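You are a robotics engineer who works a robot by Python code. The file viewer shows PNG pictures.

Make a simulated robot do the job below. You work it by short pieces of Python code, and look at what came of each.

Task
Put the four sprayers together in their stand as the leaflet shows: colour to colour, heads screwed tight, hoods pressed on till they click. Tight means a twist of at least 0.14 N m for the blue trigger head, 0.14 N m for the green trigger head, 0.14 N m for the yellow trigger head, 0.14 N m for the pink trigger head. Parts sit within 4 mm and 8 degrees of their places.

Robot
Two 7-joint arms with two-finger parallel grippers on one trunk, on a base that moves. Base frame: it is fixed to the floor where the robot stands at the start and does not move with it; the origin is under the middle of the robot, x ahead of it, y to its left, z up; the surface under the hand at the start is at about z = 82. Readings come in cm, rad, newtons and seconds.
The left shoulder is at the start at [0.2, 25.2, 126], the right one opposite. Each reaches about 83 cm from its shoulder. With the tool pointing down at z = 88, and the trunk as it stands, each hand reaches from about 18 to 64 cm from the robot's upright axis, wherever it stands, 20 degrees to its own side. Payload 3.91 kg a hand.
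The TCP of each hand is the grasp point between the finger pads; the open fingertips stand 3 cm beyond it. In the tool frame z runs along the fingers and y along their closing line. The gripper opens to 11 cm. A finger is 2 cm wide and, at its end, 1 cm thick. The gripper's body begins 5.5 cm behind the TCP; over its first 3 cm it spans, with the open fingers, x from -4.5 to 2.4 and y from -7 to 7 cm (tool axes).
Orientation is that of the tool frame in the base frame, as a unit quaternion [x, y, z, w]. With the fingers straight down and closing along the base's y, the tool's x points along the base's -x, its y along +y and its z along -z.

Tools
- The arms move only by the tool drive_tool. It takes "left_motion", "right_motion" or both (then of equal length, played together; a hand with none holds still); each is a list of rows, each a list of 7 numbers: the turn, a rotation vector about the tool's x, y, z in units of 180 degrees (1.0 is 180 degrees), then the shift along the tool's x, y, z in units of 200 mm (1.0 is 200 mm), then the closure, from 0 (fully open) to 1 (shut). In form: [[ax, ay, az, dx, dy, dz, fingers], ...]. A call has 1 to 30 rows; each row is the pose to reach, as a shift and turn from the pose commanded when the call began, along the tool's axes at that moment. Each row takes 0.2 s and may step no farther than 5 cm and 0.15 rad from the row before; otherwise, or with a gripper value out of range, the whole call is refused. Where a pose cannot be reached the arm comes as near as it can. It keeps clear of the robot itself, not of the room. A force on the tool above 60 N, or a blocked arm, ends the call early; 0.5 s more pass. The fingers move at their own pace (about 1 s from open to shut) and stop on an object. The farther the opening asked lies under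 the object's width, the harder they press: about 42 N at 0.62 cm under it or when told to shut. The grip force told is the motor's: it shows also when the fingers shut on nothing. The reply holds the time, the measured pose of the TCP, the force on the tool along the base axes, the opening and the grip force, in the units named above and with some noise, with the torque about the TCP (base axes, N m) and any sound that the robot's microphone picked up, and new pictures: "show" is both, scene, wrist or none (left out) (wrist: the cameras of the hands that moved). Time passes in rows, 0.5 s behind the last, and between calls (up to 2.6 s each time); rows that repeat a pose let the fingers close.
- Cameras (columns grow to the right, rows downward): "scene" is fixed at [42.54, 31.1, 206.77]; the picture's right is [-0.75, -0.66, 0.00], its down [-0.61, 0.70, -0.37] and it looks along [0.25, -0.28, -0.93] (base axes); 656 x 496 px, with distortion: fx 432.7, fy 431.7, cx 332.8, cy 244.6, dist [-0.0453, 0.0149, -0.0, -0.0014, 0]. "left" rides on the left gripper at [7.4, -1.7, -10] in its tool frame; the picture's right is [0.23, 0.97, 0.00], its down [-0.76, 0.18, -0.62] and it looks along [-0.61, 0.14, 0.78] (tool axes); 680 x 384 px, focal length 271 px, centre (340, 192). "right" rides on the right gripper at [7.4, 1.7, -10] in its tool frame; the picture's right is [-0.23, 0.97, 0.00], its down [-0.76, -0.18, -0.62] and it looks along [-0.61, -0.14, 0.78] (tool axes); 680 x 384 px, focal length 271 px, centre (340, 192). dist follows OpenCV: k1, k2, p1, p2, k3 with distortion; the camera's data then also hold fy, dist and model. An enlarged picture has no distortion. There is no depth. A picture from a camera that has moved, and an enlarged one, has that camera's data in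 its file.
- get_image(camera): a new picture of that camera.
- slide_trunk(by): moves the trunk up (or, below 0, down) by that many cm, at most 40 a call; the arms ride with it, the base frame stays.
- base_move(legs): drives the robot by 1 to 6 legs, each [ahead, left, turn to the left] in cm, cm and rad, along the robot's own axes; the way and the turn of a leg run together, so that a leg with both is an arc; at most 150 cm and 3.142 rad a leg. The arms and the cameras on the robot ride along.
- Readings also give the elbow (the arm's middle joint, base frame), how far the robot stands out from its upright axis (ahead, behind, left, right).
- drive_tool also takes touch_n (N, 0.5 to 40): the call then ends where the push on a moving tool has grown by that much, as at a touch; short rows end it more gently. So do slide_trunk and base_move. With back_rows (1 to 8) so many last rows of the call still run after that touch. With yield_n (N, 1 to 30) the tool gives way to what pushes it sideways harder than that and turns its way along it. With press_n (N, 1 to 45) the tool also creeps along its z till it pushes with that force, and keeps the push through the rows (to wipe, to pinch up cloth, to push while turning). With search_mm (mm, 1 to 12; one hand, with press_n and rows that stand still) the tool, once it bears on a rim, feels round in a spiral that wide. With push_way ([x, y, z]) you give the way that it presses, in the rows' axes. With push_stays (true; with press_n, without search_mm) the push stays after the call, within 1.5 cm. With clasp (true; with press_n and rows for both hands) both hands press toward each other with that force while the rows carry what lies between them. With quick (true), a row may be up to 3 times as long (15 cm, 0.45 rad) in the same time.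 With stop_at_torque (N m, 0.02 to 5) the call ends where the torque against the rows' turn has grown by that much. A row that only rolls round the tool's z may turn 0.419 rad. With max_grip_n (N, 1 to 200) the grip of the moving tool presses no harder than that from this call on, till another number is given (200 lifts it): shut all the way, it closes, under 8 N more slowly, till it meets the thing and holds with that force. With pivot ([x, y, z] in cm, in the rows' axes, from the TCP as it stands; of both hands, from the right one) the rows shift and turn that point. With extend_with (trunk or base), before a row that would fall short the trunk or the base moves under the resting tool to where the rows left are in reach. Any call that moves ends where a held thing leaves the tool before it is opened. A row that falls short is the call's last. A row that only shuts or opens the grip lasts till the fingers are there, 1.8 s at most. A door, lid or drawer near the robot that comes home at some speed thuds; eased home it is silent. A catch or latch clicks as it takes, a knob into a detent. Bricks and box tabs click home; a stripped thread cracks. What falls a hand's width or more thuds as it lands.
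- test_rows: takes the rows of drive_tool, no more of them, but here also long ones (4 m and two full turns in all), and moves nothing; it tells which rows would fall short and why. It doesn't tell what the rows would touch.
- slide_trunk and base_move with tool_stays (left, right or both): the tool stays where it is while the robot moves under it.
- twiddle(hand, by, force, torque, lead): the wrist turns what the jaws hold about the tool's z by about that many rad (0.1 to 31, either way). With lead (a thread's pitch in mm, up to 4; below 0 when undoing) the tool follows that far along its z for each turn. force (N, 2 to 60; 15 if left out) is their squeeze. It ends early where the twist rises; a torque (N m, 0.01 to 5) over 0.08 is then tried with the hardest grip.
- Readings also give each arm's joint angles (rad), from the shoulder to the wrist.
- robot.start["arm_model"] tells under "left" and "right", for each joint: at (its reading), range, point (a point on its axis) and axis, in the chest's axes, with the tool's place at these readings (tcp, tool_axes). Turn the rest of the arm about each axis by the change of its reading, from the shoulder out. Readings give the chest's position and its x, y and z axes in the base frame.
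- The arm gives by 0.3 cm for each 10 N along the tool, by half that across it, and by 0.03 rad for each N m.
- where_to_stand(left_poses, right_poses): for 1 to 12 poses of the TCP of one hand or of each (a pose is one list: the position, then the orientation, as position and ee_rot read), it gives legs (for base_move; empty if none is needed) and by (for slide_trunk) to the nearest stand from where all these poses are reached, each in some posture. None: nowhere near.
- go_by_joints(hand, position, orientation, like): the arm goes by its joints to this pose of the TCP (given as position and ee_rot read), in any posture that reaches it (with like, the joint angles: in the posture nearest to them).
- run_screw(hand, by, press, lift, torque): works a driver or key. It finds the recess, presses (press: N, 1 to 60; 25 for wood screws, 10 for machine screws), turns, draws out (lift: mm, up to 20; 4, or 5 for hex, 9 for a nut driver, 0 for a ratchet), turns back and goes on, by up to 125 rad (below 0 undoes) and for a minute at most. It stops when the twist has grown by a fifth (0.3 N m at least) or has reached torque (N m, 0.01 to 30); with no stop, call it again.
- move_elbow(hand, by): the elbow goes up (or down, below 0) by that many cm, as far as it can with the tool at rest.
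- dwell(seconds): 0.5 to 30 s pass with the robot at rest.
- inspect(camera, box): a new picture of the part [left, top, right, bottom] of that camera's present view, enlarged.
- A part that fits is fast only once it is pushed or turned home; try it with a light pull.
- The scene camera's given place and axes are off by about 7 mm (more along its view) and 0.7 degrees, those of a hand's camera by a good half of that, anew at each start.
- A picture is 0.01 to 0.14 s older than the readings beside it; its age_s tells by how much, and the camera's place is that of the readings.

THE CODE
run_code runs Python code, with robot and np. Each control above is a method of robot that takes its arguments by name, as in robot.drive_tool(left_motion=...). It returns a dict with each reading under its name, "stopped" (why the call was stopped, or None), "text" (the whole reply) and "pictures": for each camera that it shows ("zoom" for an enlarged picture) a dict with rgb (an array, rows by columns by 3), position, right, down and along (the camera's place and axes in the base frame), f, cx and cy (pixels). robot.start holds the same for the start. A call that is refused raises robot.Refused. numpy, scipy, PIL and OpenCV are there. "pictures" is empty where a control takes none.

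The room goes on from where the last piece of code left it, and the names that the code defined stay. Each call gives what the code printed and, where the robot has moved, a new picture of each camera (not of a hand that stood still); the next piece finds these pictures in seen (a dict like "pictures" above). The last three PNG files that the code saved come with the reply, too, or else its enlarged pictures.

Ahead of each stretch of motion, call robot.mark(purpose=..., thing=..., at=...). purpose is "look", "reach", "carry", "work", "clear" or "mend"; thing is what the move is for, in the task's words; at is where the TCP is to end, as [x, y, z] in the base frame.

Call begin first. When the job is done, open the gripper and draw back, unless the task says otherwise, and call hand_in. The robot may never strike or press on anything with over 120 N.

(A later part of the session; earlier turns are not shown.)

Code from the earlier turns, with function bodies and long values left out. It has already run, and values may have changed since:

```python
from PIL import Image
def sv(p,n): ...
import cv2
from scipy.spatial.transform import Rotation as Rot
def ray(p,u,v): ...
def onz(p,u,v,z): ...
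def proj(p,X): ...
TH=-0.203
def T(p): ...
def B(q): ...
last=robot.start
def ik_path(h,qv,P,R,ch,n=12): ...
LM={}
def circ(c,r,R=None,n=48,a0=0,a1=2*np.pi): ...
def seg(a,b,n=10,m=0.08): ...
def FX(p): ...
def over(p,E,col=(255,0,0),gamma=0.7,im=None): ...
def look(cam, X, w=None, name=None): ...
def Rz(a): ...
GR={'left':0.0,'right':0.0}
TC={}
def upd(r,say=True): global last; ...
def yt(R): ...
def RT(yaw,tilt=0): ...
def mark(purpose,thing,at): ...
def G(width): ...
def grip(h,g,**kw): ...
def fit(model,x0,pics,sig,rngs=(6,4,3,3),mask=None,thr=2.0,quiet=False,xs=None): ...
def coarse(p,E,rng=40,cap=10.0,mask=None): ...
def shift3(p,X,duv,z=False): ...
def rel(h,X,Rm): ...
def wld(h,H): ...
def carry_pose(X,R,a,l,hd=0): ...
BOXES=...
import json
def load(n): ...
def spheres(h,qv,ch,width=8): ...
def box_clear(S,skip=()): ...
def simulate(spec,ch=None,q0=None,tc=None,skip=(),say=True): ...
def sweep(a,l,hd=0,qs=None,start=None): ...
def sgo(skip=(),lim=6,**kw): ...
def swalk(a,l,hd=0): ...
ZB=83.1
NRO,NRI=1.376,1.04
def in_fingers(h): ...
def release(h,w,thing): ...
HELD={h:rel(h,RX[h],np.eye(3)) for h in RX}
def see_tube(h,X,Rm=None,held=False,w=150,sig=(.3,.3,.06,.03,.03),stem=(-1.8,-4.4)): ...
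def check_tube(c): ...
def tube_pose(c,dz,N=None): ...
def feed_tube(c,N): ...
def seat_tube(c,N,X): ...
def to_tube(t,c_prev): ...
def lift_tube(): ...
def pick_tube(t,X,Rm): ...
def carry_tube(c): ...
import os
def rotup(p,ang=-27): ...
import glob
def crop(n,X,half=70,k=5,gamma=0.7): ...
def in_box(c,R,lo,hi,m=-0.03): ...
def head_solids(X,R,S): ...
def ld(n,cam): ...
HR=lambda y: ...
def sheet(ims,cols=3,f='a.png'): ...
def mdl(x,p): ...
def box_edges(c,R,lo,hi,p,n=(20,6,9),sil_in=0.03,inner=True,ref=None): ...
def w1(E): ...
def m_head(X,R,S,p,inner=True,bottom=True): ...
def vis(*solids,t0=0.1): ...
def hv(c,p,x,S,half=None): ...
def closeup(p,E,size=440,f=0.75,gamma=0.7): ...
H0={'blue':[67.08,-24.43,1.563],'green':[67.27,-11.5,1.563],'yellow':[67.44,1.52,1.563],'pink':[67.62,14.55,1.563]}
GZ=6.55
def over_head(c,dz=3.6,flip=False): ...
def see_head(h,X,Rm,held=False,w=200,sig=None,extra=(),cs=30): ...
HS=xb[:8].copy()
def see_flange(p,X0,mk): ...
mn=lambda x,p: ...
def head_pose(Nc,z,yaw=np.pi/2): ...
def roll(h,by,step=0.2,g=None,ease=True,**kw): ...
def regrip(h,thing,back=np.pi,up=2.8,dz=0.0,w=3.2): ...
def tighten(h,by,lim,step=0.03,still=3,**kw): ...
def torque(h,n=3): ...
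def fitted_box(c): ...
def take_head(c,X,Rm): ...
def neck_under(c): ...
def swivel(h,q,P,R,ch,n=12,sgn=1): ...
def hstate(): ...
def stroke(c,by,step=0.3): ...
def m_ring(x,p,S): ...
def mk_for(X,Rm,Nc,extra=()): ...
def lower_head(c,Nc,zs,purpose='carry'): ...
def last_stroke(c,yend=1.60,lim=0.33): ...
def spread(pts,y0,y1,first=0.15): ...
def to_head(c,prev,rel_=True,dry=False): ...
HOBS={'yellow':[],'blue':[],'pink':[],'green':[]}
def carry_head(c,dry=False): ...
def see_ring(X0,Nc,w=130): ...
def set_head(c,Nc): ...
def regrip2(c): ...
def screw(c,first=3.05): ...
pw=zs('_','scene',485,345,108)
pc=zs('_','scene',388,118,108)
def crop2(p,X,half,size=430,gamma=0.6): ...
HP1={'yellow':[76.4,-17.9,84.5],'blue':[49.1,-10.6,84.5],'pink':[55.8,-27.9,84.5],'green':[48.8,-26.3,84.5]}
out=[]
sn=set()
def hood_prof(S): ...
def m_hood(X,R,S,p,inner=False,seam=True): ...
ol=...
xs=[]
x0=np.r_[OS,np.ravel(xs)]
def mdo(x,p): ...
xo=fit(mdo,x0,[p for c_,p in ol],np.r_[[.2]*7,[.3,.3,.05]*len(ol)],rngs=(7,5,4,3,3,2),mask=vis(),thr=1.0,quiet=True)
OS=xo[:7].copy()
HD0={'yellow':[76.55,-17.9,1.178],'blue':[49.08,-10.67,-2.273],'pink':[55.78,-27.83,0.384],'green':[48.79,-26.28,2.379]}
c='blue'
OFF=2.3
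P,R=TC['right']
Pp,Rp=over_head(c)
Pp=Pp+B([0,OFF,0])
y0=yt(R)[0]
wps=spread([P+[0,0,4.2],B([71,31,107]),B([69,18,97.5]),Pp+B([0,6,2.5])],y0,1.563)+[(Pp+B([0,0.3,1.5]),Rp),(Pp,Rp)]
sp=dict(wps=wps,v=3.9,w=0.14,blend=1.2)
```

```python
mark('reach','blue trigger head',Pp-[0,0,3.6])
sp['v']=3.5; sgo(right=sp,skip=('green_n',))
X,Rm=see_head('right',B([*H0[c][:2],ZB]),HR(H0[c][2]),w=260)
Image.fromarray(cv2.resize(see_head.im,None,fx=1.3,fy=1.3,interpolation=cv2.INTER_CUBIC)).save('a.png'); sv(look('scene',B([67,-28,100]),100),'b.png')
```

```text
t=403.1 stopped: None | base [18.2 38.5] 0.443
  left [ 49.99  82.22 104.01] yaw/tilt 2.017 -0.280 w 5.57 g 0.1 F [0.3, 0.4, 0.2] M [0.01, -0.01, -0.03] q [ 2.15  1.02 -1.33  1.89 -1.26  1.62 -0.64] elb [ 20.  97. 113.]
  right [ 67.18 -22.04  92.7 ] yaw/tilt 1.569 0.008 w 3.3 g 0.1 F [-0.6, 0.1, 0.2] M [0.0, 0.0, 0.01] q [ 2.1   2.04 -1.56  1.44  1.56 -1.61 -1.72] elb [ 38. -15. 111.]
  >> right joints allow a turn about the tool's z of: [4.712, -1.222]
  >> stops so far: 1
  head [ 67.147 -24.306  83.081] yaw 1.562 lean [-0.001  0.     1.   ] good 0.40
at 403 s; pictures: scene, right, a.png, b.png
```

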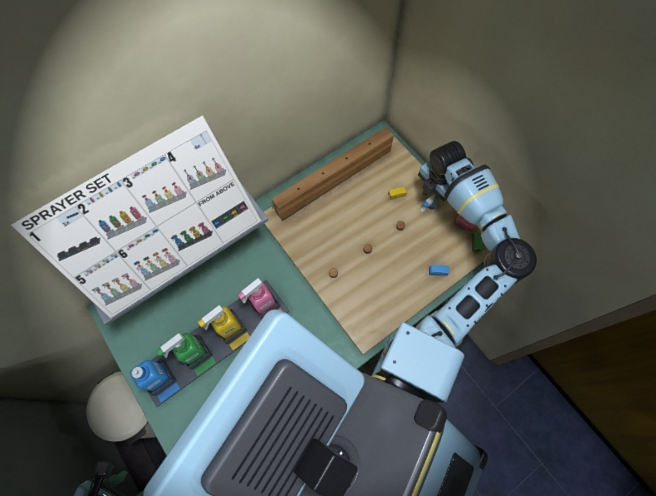

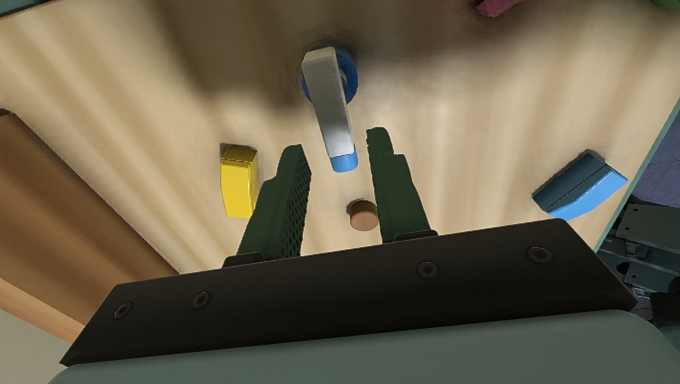

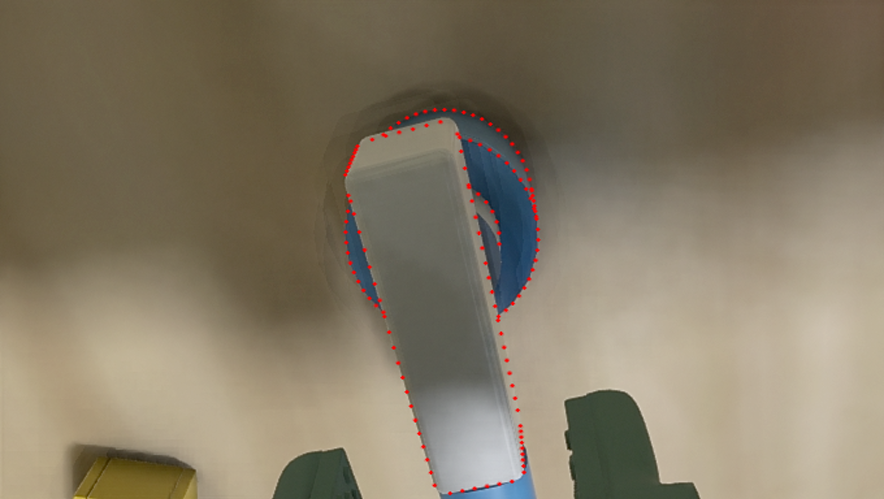

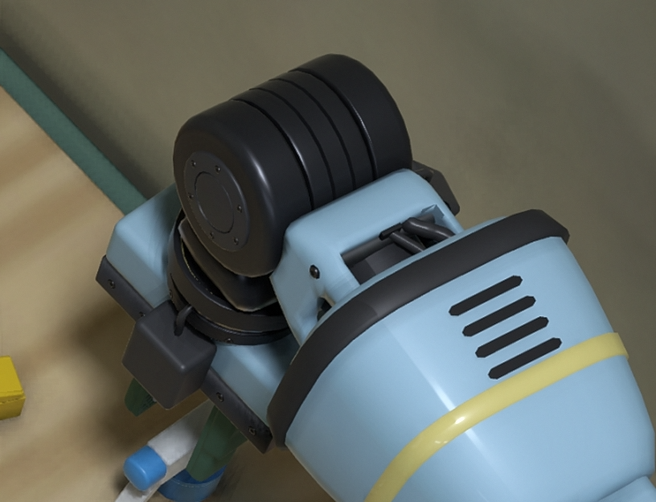

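```python
HOBS['yellow'].append(look('right',B([76.5,-17.9,84.5]),150))
yw=np.arctan2(Rm[1,0],Rm[0,0])-TH; Xh=np.array([X[0],X[1],ZB]); Pg=Xh+2.2*Rm[:,0]+[0,0,GZ]
mark('reach','blue trigger head',Pg)
sgo(right=dict(wps=[(Pg,RT(yw,0))],v=1.3),skip=('h_blue',))
grip('right',1.0,max_grip_n=35); assert abs(last['right_width']-1.5)<0.1
P,R=TC['right']; X,Rm=see_head('right',P+GZ*R[:,2]+2.2*R[:,0],HR(yt(R)[0]),held=True,w=260,cs=15); HELD['right']=rel('right',X,Rm); print(HELD['right'][0],Rot.from_matrix(HELD['right'][1]).as_rotvec()); BOXES.pop('h_blue')
Image.fromarray(cv2.resize(see_head.im,None,fx=1.3,fy=1.3,interpolation=cv2.INTER_CUBIC)).save('a.png')
Rv=RT(np.pi/2,0); sp=dict(wps=[(P+B([0,0.2,6]),R),(B([66.7,24,101.5]),Rv),(B([66.7,58,106]),Rv)],v=4.0,blend=3)
qs=simulate({'right':sp}); ch2=sweep(18.4,46,0.443,qs=qs)
Pw,Rw=carry_pose(B([66.7,58,106]),Rv,18.2,38.5,0.443); Nt=T(LM['N1blue'])
simulate({'right':dict(wps=[(B([67.2,Nt[1]-1,107]),Rv),(B([Nt[0],Nt[1]+2.2,106.7]),Rv)])},ch=ch2,q0=qs,tc={'right':(B([66.9,65.5,106]),Rv)})
for c_,(y_,t_) in {'blue':(-2.273,0),'yellow':(1.178,-0.2),'pink':(0.384,-0.4),'green':(2.379,-0.3)}.items():
    q_,e,pts=ik_path('right',last['right_joint angles'],B([*HD0[c_][:2],87]),RT(y_,t_),ch2); S_=spheres('right',q_,ch2,4); print(c_,q_.round(2),round(e,2),T(pts[3]).round(0),box_clear(S_[:18]))
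```

```text
t=404.3 stopped: None | base [18.2 38.5] 0.443
  left [ 50.    82.21 104.03] yaw/tilt 2.017 -0.280 w 5.57 g 0.1 F [-1.1, -0.9, 0.4] M [0.01, -0.01, 0.02] q [ 2.16  1.01 -1.33  1.89 -1.25  1.63 -0.64] elb [ 20.  97. 113.]
  right [ 67.19 -22.11  89.75] yaw/tilt 1.559 0.001 w 3.3 g 0.0 F [-0.7, -0.7, 0.3] M [-0.01, 0.0, 0.05] q [ 2.11  2.04 -1.64  1.44  1.56 -1.53 -1.71] elb [ 37. -14. 110.]
  >> right joints allow a turn about the tool's z of: [4.712, -1.222]
  >> stops so far: 1
t=405.3 stopped: None | base [18.2 38.5] 0.443
  left [ 50.    82.2  104.01] yaw/tilt 2.017 -0.280 w 5.57 g 0.1 F [0.0, 0.1, 1.0] M [0.0, 0.0, -0.01] q [ 2.16  1.01 -1.33  1.89 -1.25  1.63 -0.64] elb [ 20.  97. 113.]
  right [ 67.19 -22.1   89.76] yaw/tilt 1.559 0.000 w 1.55 g 30.9 F [-0.8, -0.1, 0.9] M [0.0, -0.01, -0.02] q [ 2.11  2.04 -1.64  1.44  1.56 -1.53 -1.71] elb [ 37. -14. 110.]
  >> right joints allow a turn about the tool's z of: [4.712, -1.222]
  >> stops so far: 1
  head [ 67.08  -24.38   83.201] yaw 1.545 lean [0.003 0.005 1.   ] good 0.33
[2.282 0.053 6.563] [ 0.022 -3.136 -0.003]
OK  rows 24 arm-arm (15.1, 23) ik 0.0 joint (0.18, 'r6') | arm {'right': (1.7, 'rightwall:17', 0)} | fingers {'right': (0.8, 'pink_n:2', 16)} {'right': [2.26, 0.24, -1.39, 1.44, 1.72, -1.82, 0.11]}
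BAD sweep (0.9, 'green_n:20', 'right', np.float64(0.38)) amax 18.4
OK  rows 5 arm-arm (11.4, 2) ik 0.0 joint (0.19, 'r6') | arm {'right': (6.6, 'leaflet0:14', 4)} | fingers {'right': (2.4, 'green_n:2', 0)} {'right': [2.3, -0.06, -1.43, 0.8, 1.64, -1.81, -0.24]}
blue [ 0.11  2.37 -1.62  2.    0.89  0.57 -2.84] 0.0 [ 54.   7. 131.] (5.8, 'o_blue:15')
yellow [ 2.06  1.68 -1.74  1.    1.48 -1.44 -1.39] 0.0 [ 49.  -4. 110.] (5.5, 'o_yellow:15')
pink [ 2.01  2.02 -1.79  1.05  1.42 -1.59 -0.9 ] 0.0 [ 38.  -7. 111.] (0.1, 'rightwall:14')
green [ 1.96  2.54 -1.78  1.55  1.61 -1.   -2.93] 0.0 [ 21.  -4. 113.] (1.2, 'rightwall:17')
at 405 s; pictures: scene, right, a.png
```

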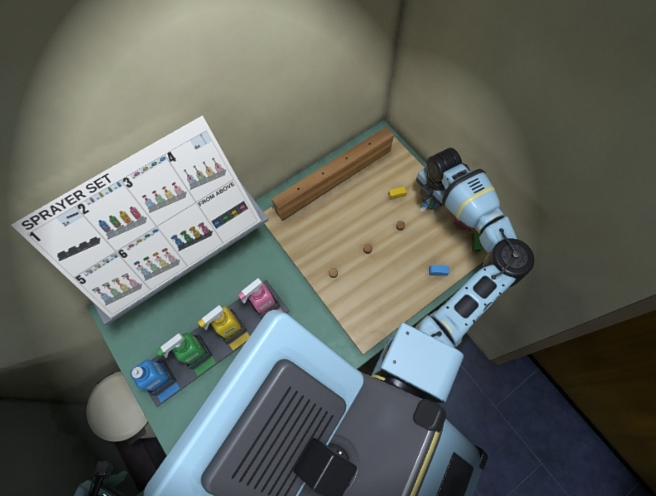

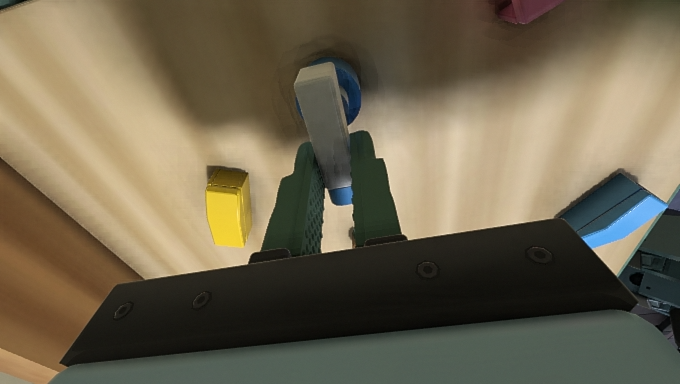

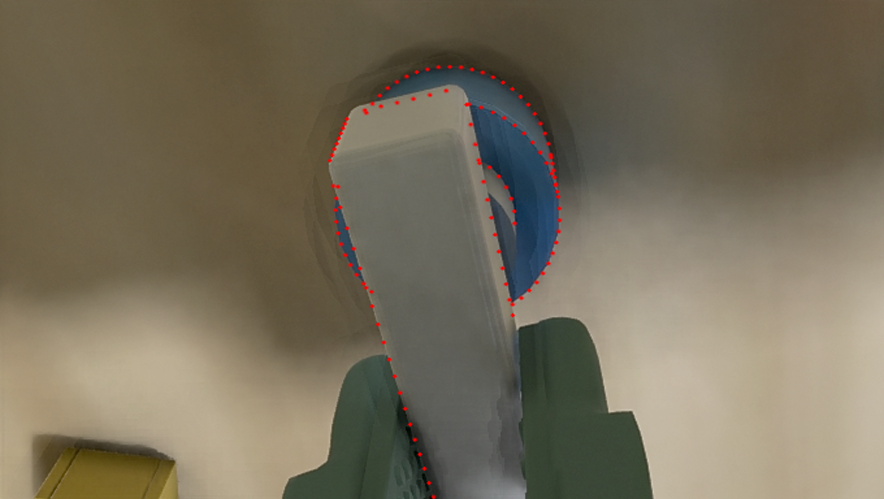

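```python
N=LM['N1blue']; mark('carry','blue trigger head',B([Nt[0],Nt[1]+2.2,103.3]))
P,R=TC['right']
sgo(right=dict(wps=[(P+B([0,0.1,6]),R),(B([66.3,15,100.5]),Rv)],v=4.0,blend=3))
swalk(18.2,46,0.443)
sp=dict(wps=[(B([66.3,32,103]),Rv),(B([66.7,Nt[1]-0.5,107]),Rv),(B([Nt[0],Nt[1]+2.25,106.7]),Rv)],v=4.0,blend=3)
sgo(right=sp)
Nc=neck_under('blue')
```

```text
t=408.4 stopped: None | base [18.2 38.5] 0.441
  left [ 50.    82.2  104.02] yaw/tilt 2.017 -0.279 w 5.57 g 0.1 F [0.8, 0.0, 0.0] M [-0.02, 0.02, -0.01] q [ 2.15  1.02 -1.34  1.89 -1.26  1.62 -0.65] elb [ 20.  97. 114.]
  right [ 66.35  15.02 100.4 ] yaw/tilt 1.566 -0.005 w 1.48 g 27.3 F [-0.3, 0.8, -0.2] M [0.02, -0.01, 0.0] q [ 2.12  1.61 -1.33  2.28  1.76 -1.8  -0.44] elb [ 51. -11. 112.]
  >> right joints allow a turn about the tool's z of: [3.316, -2.443]
  >> stops so far: 1
OK  sweep (8.4, 'leaflet0:14', 'right', np.float64(1.0)) amax 18.2
t=410.0 stopped: None | base [18.2 46.1] 0.443
  left [ 50.06  89.64 103.8 ] yaw/tilt 2.019 -0.281 w 5.57 g 0.0 F [0.0, 0.1, 0.2] M [0.02, 0.02, 0.02] q [ 2.15  1.02 -1.34  1.89 -1.26  1.62 -0.65] elb [ 20. 105. 114.]
  right [ 66.23  22.62 100.49] yaw/tilt 1.568 -0.007 w 1.48 g 26.9 F [-0.4, 0.9, 0.1] M [-0.01, 0.01, 0.03] q [ 2.12  1.61 -1.33  2.28  1.76 -1.8  -0.44] elb [ 51.  -3. 112.]
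  >> stops so far: 1
t=413.5 stopped: None | base [18.2 46.1] 0.443
  left [ 50.06  89.62 103.82] yaw/tilt 2.019 -0.280 w 5.57 g 0.1 F [0.4, 0.2, -0.7] M [0.04, 0.0, -0.01] q [ 2.16  1.02 -1.35  1.89 -1.26  1.61 -0.65] elb [ 20. 105. 114.]
  right [ 72.58  73.24 106.73] yaw/tilt 1.569 0.002 w 1.48 g 26.9 F [-0.7, 0.3, 0.0] M [0.03, 0.0, -0.02] q [ 2.3  -0.07 -1.48  0.77  1.67 -1.78 -0.26] elb [ 62.  45. 119.]
  >> right joints allow a turn about the tool's z of: [3.316, -2.618]
  >> stops so far: 1
  head [ 72.567  71.    100.151] yaw 1.557 lean [-0.001 -0.002  1.   ] good 0.33
[ 2.249 -0.003  6.576]
  fit n=32 good=0.22 med=0.66 [85.236 54.777 97.98 ]
  fit n=49 good=0.25 med=0.80 [85.252 54.713 97.82 ]
flange [72.443 70.836 97.98 ] neck [72.47  70.777 97.82 ] head [ 72.567  71.    100.151]
at 414 s; pictures: scene, right, left, a.png
```

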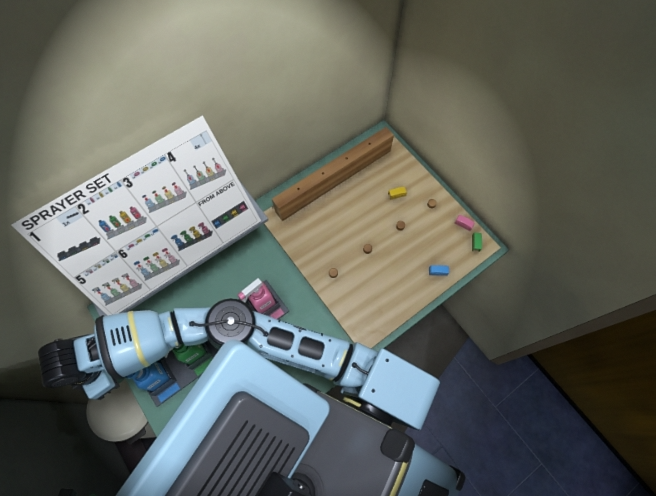

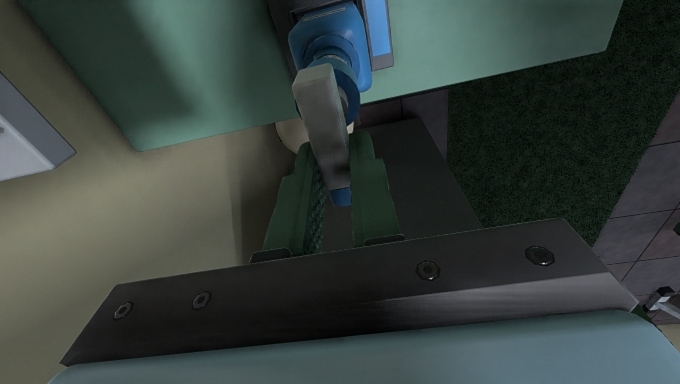

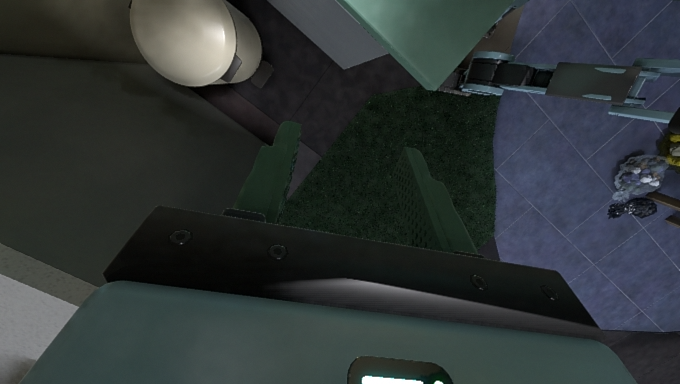

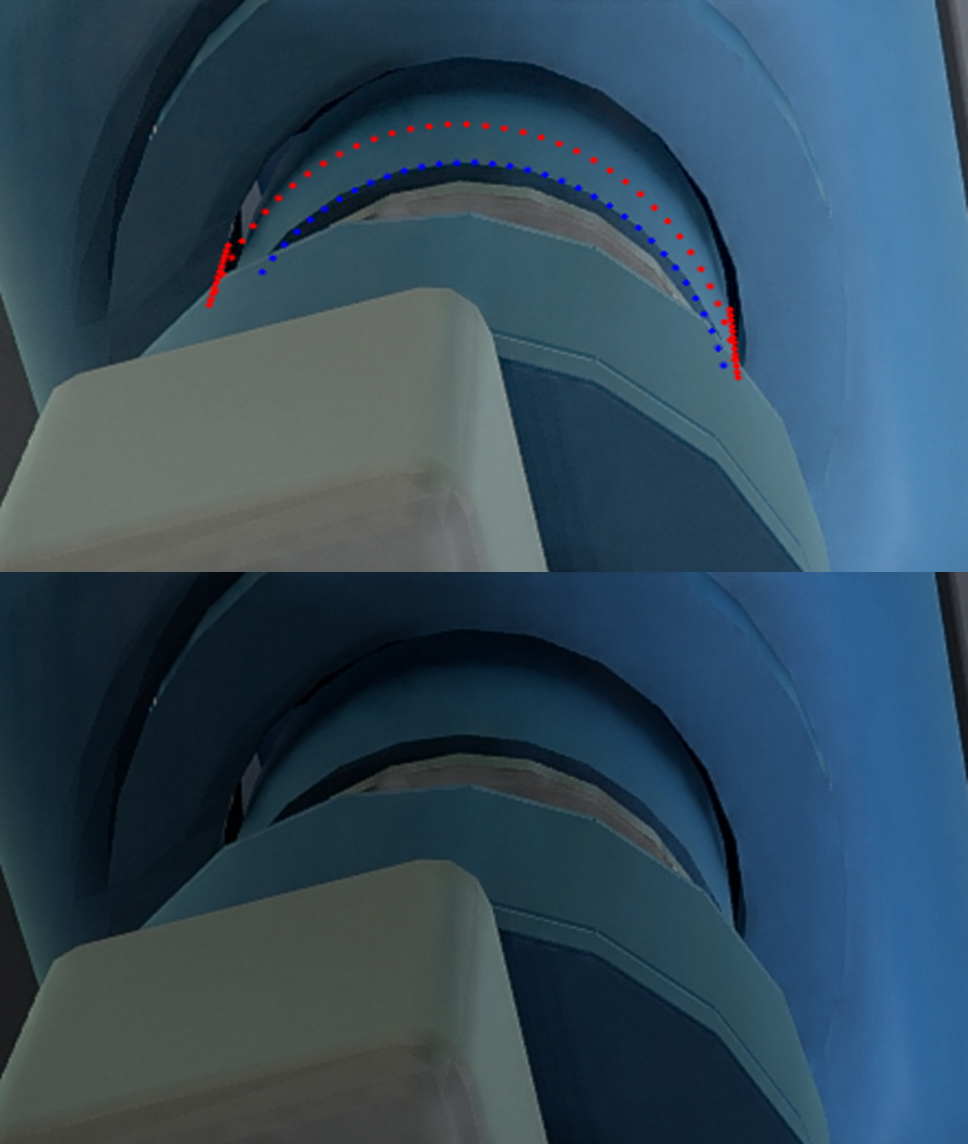

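```python
X,Rm=wld('right',HELD['right']); p=look('right',N+[0,0,-0.3],114); mk=vis(in_fingers('right'),*head_solids(X,Rm,HS))
Nc=fit(lambda x,p:circ(x[:3],NRO,n=120),B([72.45,70.96,97.82]),[p],[.3,.3,.02],rngs=(4,3,3),mask=mk,thr=0.8); print('neck',T(Nc),'head',T(X))
Rg=see_ring(Nc,Nc); print('ring',T(Rg))
E=mn(Nc,p); im=over(p,E[mk(p,E,None)],gamma=0.55)
Image.fromarray(cv2.resize(im[:260,120:560],None,fx=2.4,fy=2.4,interpolation=cv2.INTER_CUBIC)).save('a.png'); sheet([see_ring.im],1,'b.png')
```

```text
fit n=41 good=0.32 med=0.27 [85.305 54.876 97.82 ]
neck [72.49  70.947 97.82 ] head [ 72.567  71.    100.151]
  fit n=120 good=0.52 med=0.43 [85.272 54.798 96.102]
ring [72.473 70.865 96.102]
at 414 s; pictures: a.png, b.png
```

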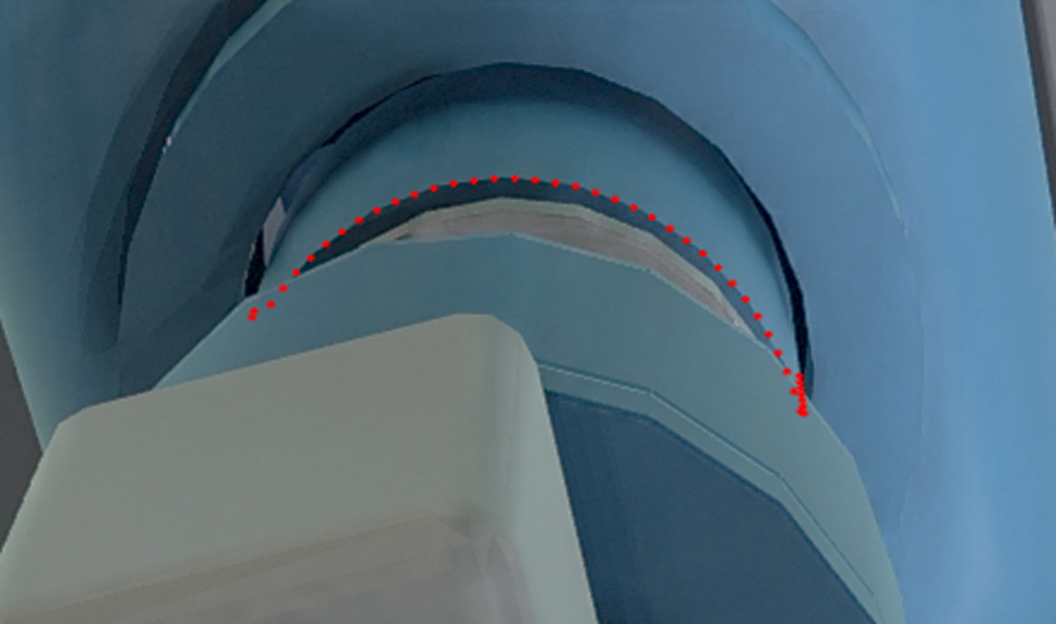

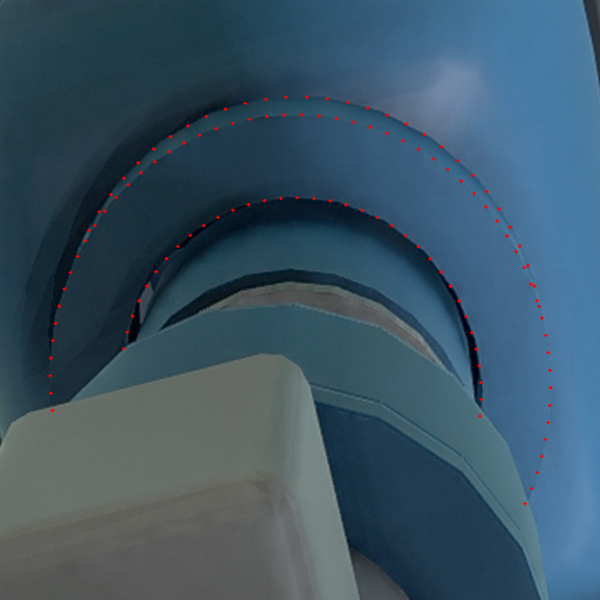

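```python
c='blue'; X=set_head(c,Nc)
```

```text
fit n=120 good=0.51 med=0.39 [85.272 54.799 96.102]
neck-ring [0.016 0.082 0.   ]
t=414.7 stopped: None | base [18.2 46.1] 0.443
  left [ 50.06  89.62 103.82] yaw/tilt 2.019 -0.281 w 5.57 g 0.1 F [-0.3, -0.7, 0.7] M [-0.02, 0.0, 0.01] q [ 2.16  1.02 -1.35  1.89 -1.26  1.61 -0.65] elb [ 20. 105. 114.]
  right [ 72.52  73.23 104.75] yaw/tilt 1.569 0.001 w 1.48 g 26.6 F [0.0, -0.2, 0.6] M [0.01, 0.01, 0.0] q [ 2.26 -0.05 -1.48  0.82  1.66 -1.76 -0.24] elb [ 63.  44. 118.]
  >> right joints allow a turn about the tool's z of: [3.316, -2.618]
  >> stops so far: 1
  fit n=106 good=0.47 med=0.40 [85.255 54.854 96.1  ]
head [72.5  70.98 98.17] yaw 1.557
neck now [72.462 70.998 97.82 ] miss [-0.041  0.015]
t=416.5 stopped: stopped in row 7 (right hand): the force on the tool changed by as much as was asked; the commanded pose now lies on the row's line, as far along as the tool got | base [18.2 46.1] 0.443
  left [ 50.05  89.62 103.82] yaw/tilt 2.019 -0.281 w 5.57 g 0.1 F [-0.6, -0.3, 0.1] M [0.0, -0.01, -0.04] q [ 2.16  1.02 -1.35  1.89 -1.26  1.61 -0.65] elb [ 20. 105. 114.]
  right [ 72.28  73.18 104.4 ] yaw/tilt 1.574 -0.000 w 1.48 g 27.0 F [0.4, 0.1, 0.2] M [0.0, -0.05, 0.04] q [ 2.26 -0.04 -1.48  0.84  1.65 -1.75 -0.23] elb [ 63.  45. 117.]
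  >> right joints allow a turn about the tool's z of: [3.142, -2.618]
  >> stops so far: 1
  >> stopped in row 7 (right hand): the force on the tool changed by as much as was asked; the commanded pose now lies on the row's line, as far along as the tool got
head [72.3  70.93 97.83] yaw 1.562
at 417 s; pictures: scene, right, a.png
```

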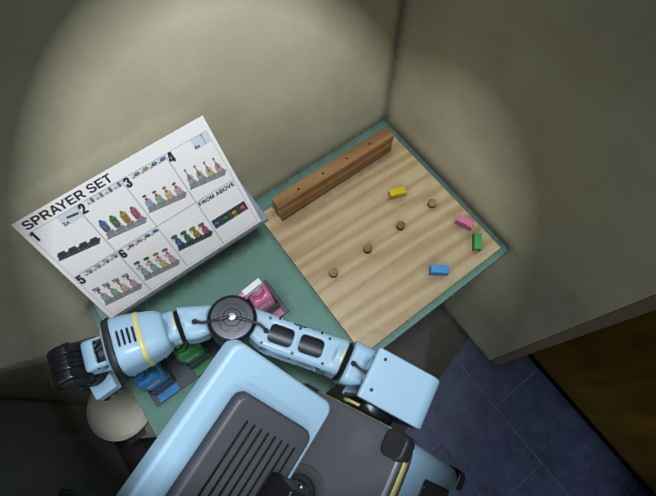

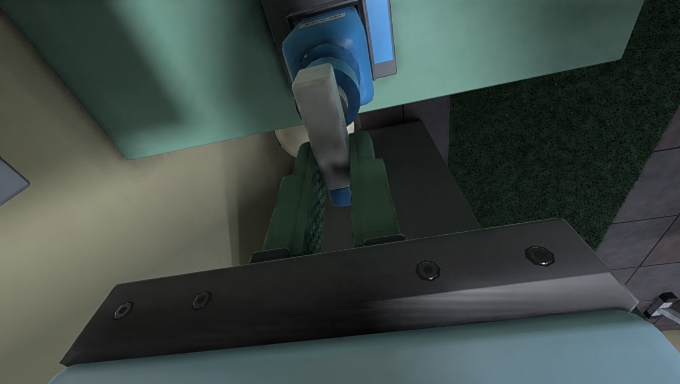

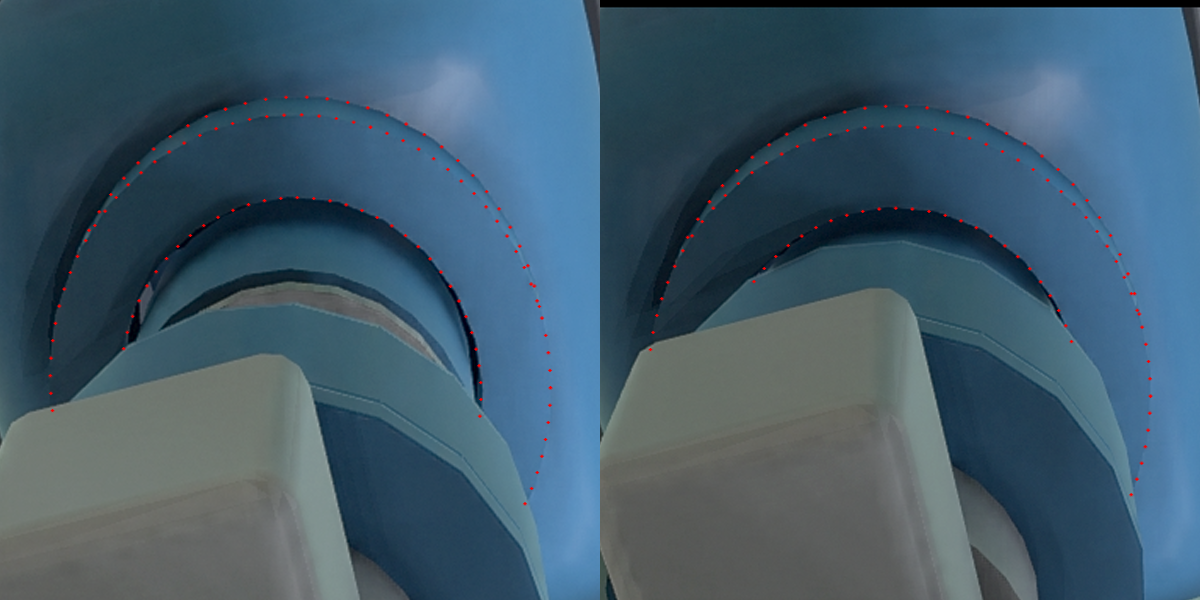

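```python
X,Rm=wld('right',HELD['right']); X,Rm=see_head('right',X,Rm,held=True,w=200,cs=8); print(rel('right',X,Rm)[0],Rot.from_matrix(rel('right',X,Rm)[1]).as_rotvec())
R1=see_ring(X,X); off=(Nc-Rg)*[1,1,0]; N2=np.array([*(R1+off)[:2],97.82]); print('neck',T(N2),'miss',T(N2-X))
sheet([see_ring.im],1,'b.png'); Image.fromarray(cv2.resize(see_head.im,None,fx=1.8,fy=1.8,interpolation=cv2.INTER_CUBIC)).save('a.png')
```

```text
head [72.298 70.932 97.827] yaw 1.564 lean [-0.003  0.004  1.   ] good 0.31
[2.251 0.002 6.576] [ 0.016 -3.138  0.   ]
  fit n=99 good=0.41 med=0.45 [85.153 54.885 96.102]
neck [72.356 71.009 97.82 ] miss [ 0.058  0.077 -0.007]
at 417 s; pictures: b.png, a.png
```

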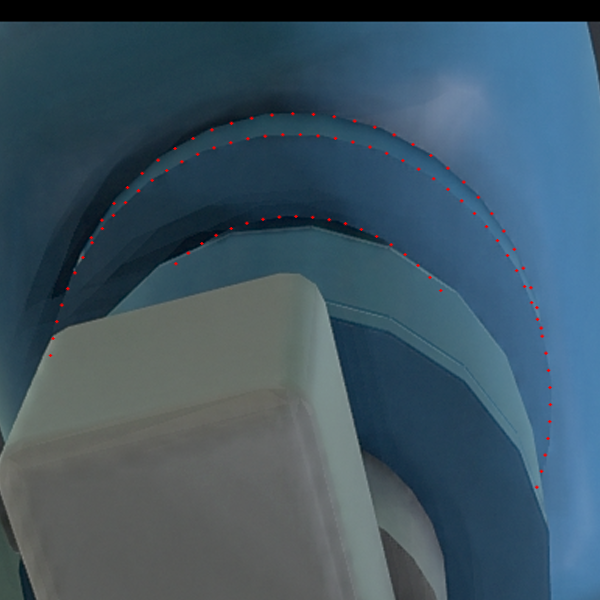

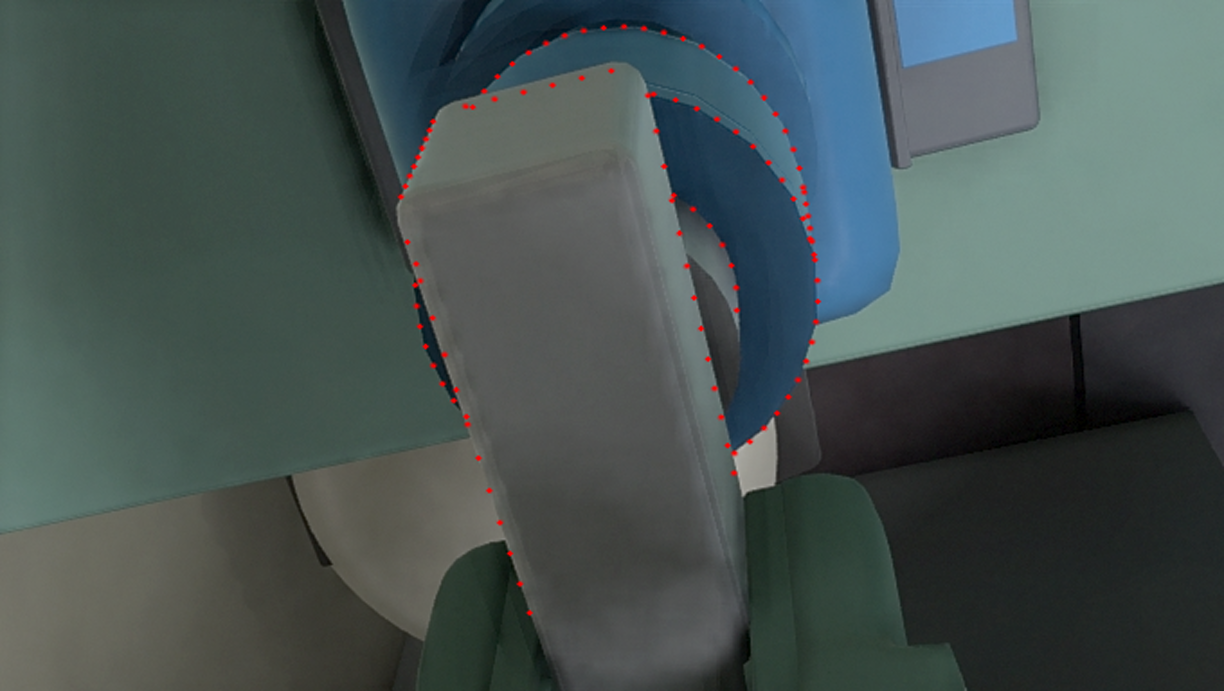

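```python
HELD['right']=rel('right',X,Rm)
X=lower_head('blue',N2,[97.97,97.97]+list(np.arange(97.85,96.15,-0.15)),'mend')
```

```text
t=419.3 stopped: stopped in row 11 (right hand): the force on the tool changed by as much as was asked; the commanded pose now lies on the row's line, as far along as the tool got | base [18.2 46.1] 0.443
  left [ 50.05  89.62 103.82] yaw/tilt 2.019 -0.281 w 5.57 g 0.0 F [0.4, 0.2, -0.1] M [-0.01, 0.02, 0.01] q [ 2.16  1.02 -1.35  1.89 -1.26  1.61 -0.65] elb [ 20. 105. 114.]
  right [ 72.3   73.11 103.37] yaw/tilt 1.573 0.001 w 1.48 g 27.3 F [0.5, 0.3, 0.1] M [0.04, -0.02, 0.01] q [ 2.24 -0.04 -1.48  0.86  1.64 -1.74 -0.22] elb [ 63.  44. 117.]
  >> right joints allow a turn about the tool's z of: [3.142, -2.793]
  >> stops so far: 1
  >> stopped in row 11 (right hand): the force on the tool changed by as much as was asked; the commanded pose now lies on the row's line, as far along as the tool got
head [72.33 70.87 96.79] yaw 1.563
at 419 s; pictures: scene, right
```

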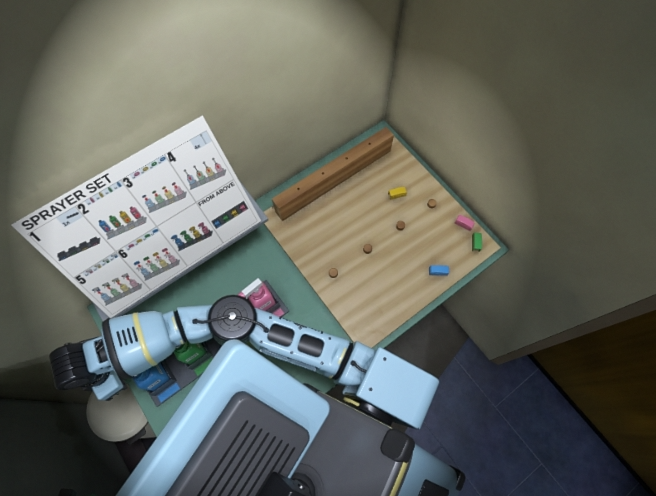

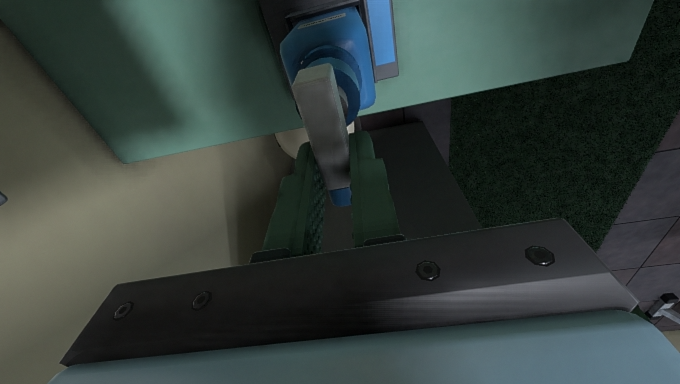

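```python
H=HELD['right']; pv=[float(H[0][0]),float(H[0][1]),0.0]
mark('work','blue trigger head',B([72.33,68.65,103.2]))
r=roll('right',3.05,0.145,press_n=4,stop_at_torque=0.15,pivot=pv); X,Rm,y=hstate()
p=look('right',X+[0,0,0.5],150); Image.fromarray(cv2.resize(p['rgb'],None,fx=1.4,fy=1.4,interpolation=cv2.INTER_CUBIC)).save('a.png')
```

```text
t=424.2 stopped: None | base [18.2 46.1] 0.443
  left [ 50.03  89.6  103.84] yaw/tilt 2.019 -0.281 w 5.57 g 0.0 F [0.8, -1.0, -0.3] M [-0.01, -0.02, 0.0] q [ 2.16  1.02 -1.35  1.89 -1.26  1.61 -0.65] elb [ 20. 105. 114.]
  right [ 72.58  68.55 103.16] yaw/tilt -1.482 -0.003 w 1.48 g 27.6 F [0.9, 0.7, 4.6] M [0.02, 0.01, -0.02] q [ 2.14  0.13 -1.32  1.12  1.52 -1.83  2.92] elb [ 66.  39. 114.]
  >> right joints allow a turn about the tool's z of: [0.0, -5.76]
  >> stops so far: 1
head [72.4  70.82 96.59] yaw -1.492
at 424 s; pictures: scene, right, a.png
```

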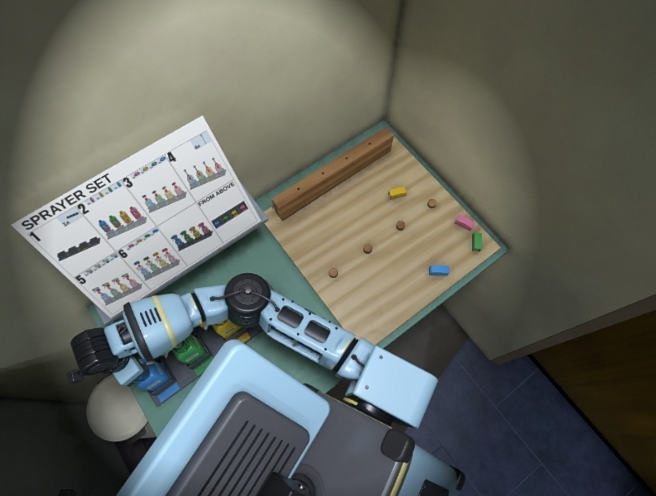

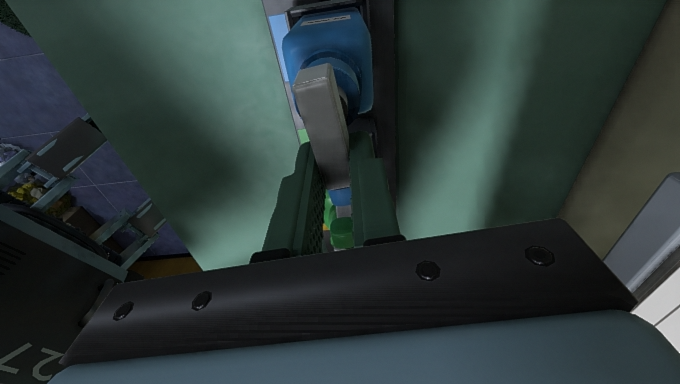

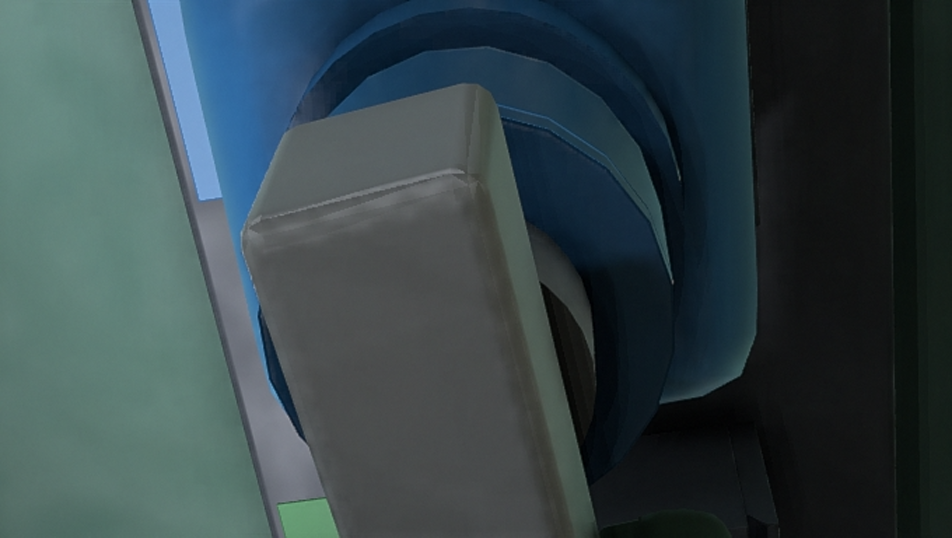

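```python
def regrip(h,thing,back=np.pi,up=2.8,dz=0.0,w=3.2,sh=(0,0),**kw):
    P,R=TC[h]; mark('reach',thing,P+R@[sh[0],sh[1],0]); g=G(w); t=-back/np.pi; x_,y_=sh[0]/20,sh[1]/20
    rows=[[0,0,0,0,0,0,g],[0,0,0,x_*0.5,y_*0.5,-0.55*up/20,g],[0,0,0,x_,y_,-up/20,g]]
    sp=np.r_[0.6,np.ones(7),0.6]; S=np.cumsum(sp)/sp.sum()
    rows+=[[0,0,float(t*s),x_,y_,-up/20,g] for s in S]
    rows+=[[0,0,t,x_,y_,-0.55*up/20,g],[0,0,t,x_,y_,-(dz+0.4)/20,g],[0,0,t,x_,y_,-dz/20,g],[0,0,t,x_,y_,-dz/20,1.0]]
    GR[h]=1.0; return upd(robot.drive_tool(**{h+'_motion':[[float(v) for v in r_] for r_ in rows]},**kw))
X,Rm=wld('right',HELD['right']); regrip('right','blue trigger head',dz=0.22,sh=pv[:2],max_grip_n=30); assert abs(last['right_width']-1.5)<0.1
X2,Rm2=see_head('right',X,Rm,held=True,w=260,cs=10); HELD['right']=rel('right',X2,Rm2); print(HELD['right'][0]); assert np.linalg.norm(HELD['right'][0][:2])<0.25
for k in range(2):
    X,Rm,y=stroke(c,3.14,0.3)
    if last['stopped']: raise Exception('stopped early')
    regrip2(c)
last_stroke(c)
```

```text
t=429.2 stopped: None | base [18.2 46.1] 0.443
  left [ 50.06  89.62 103.83] yaw/tilt 2.019 -0.281 w 5.57 g 0.0 F [1.3, -1.0, -0.3] M [0.01, 0.02, -0.03] q [ 2.16  1.02 -1.35  1.89 -1.26  1.61 -0.65] elb [ 20. 105. 114.]
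  right [ 72.3   70.85 103.15] yaw/tilt 1.663 0.001 w 1.48 g 27.8 F [-0.1, -0.1, 0.8] M [0.01, -0.01, -0.02] q [ 2.17  0.05 -1.35  1.    1.53 -1.81 -0.26] elb [ 64.  42. 115.]
  >> right joints allow a turn about the tool's z of: [3.316, -2.618]
  >> stops so far: 1
  head [72.29  70.915 96.61 ] yaw -1.488 lean [-0.001 -0.002  1.   ] good 0.18
[-0.054 -0.01   6.544]
t=432.1 stopped: None | base [18.2 46.1] 0.443
  left [ 50.05  89.62 103.82] yaw/tilt 2.019 -0.281 w 5.57 g 0.1 F [-0.7, 0.2, -0.1] M [-0.01, 0.03, -0.01] q [ 2.16  1.02 -1.35  1.89 -1.26  1.61 -0.65] elb [ 20. 105. 114.]
  right [ 72.39  70.83 103.03] yaw/tilt -1.481 -0.007 w 1.48 g 28.2 F [0.6, 1.3, 4.6] M [0.25, -0.16, 0.03] q [ 2.06  0.02 -1.15  1.01  1.33 -1.92  2.87] elb [ 65.  42. 112.]
  >> right joints allow a turn about the tool's z of: [0.175, -5.76]
  >> stops so far: 1
head [72.38 70.82 96.49] yaw 1.652
t=437.1 stopped: None | base [18.2 46.1] 0.443
  left [ 50.06  89.62 103.83] yaw/tilt 2.019 -0.281 w 5.57 g 0.0 F [-0.1, -0.6, 0.4] M [0.0, 0.01, 0.02] q [ 2.15  1.02 -1.36  1.89 -1.26  1.61 -0.65] elb [ 20. 105. 114.]
  right [ 72.41  70.85 103.3 ] yaw/tilt 1.667 0.001 w 1.49 g 25.2 F [0.0, -0.1, -0.4] M [-0.03, -0.01, 0.01] q [ 2.15  0.05 -1.34  1.    1.52 -1.82 -0.26] elb [ 64.  42. 115.]
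  >> right joints allow a turn about the tool's z of: [3.316, -2.618]
  >> stops so far: 1
  head [72.388 70.99  96.51 ] yaw 1.653 lean [ 0.003 -0.007  1.   ] good 0.25
[-0.138 -0.022  6.787]
t=439.9 stopped: None | base [18.2 46.1] 0.443
  left [ 50.04  89.63 103.82] yaw/tilt 2.019 -0.281 w 5.57 g 0.0 F [-0.8, -0.9, 0.1] M [0.01, 0.0, 0.0] q [ 2.15  1.02 -1.36  1.89 -1.26  1.61 -0.65] elb [ 20. 105. 114.]
  right [ 72.38  70.86 103.03] yaw/tilt -1.472 -0.008 w 1.48 g 25.4 F [0.6, 2.2, 2.7] M [0.32, -0.04, 0.02] q [ 2.04  0.01 -1.12  1.01  1.3  -1.93  2.86] elb [ 65.  43. 112.]
  >> right joints allow a turn about the tool's z of: [0.175, -5.76]
  >> stops so far: 1
head [72.37 70.77 96.24] yaw -1.486
t=444.7 stopped: None | base [18.2 46.1] 0.443
  left [ 50.06  89.62 103.82] yaw/tilt 2.019 -0.281 w 5.57 g 0.1 F [-0.3, 0.7, -0.3] M [0.0, -0.04, -0.01] q [ 2.16  1.02 -1.35  1.89 -1.26  1.61 -0.65] elb [ 20. 105. 114.]
  right [ 72.35  70.84 102.86] yaw/tilt 1.666 0.003 w 1.48 g 25.9 F [-0.5, -0.4, 0.6] M [0.03, 0.0, 0.03] q [ 2.15  0.05 -1.34  1.01  1.52 -1.81 -0.26] elb [ 65.  42. 115.]
  >> right joints allow a turn about the tool's z of: [3.316, -2.618]
  >> stops so far: 1
  head [72.328 71.011 96.315] yaw -1.481 lean [0.003 0.005 1.   ] good 0.16
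[-0.154  0.002  6.543]
head [72.33 71.01 96.32] yaw -1.481
t=450.6 stopped: None | base [18.2 46.1] 0.443
  left [ 50.07  89.65 103.81] yaw/tilt 2.019 -0.281 w 5.57 g 0.0 F [0.4, -1.4, 0.0] M [-0.02, -0.01, -0.03] q [ 2.16  1.02 -1.35  1.89 -1.26  1.61 -0.65] elb [ 20. 104. 114.]
  right [ 72.28  70.84 102.68] yaw/tilt -1.527 -0.006 w 1.49 g 25.8 F [0.5, 2.5, -0.2] M [0.29, -0.09, 0.2] q [ 2.13  0.05 -1.29  1.02  1.47 -1.83  2.94] elb [ 65.  42. 114.]
  >> right joints allow a turn about the tool's z of: [0.0, -5.934]
  >> stops so far: 1
head [72.28 70.72 96.14] yaw 1.610
Mz [0.2  0.24] mean 0.220
at 451 s; pictures: scene, right, 1215_zoom.png, 1223_zoom.png, 1231_zoom.png
```

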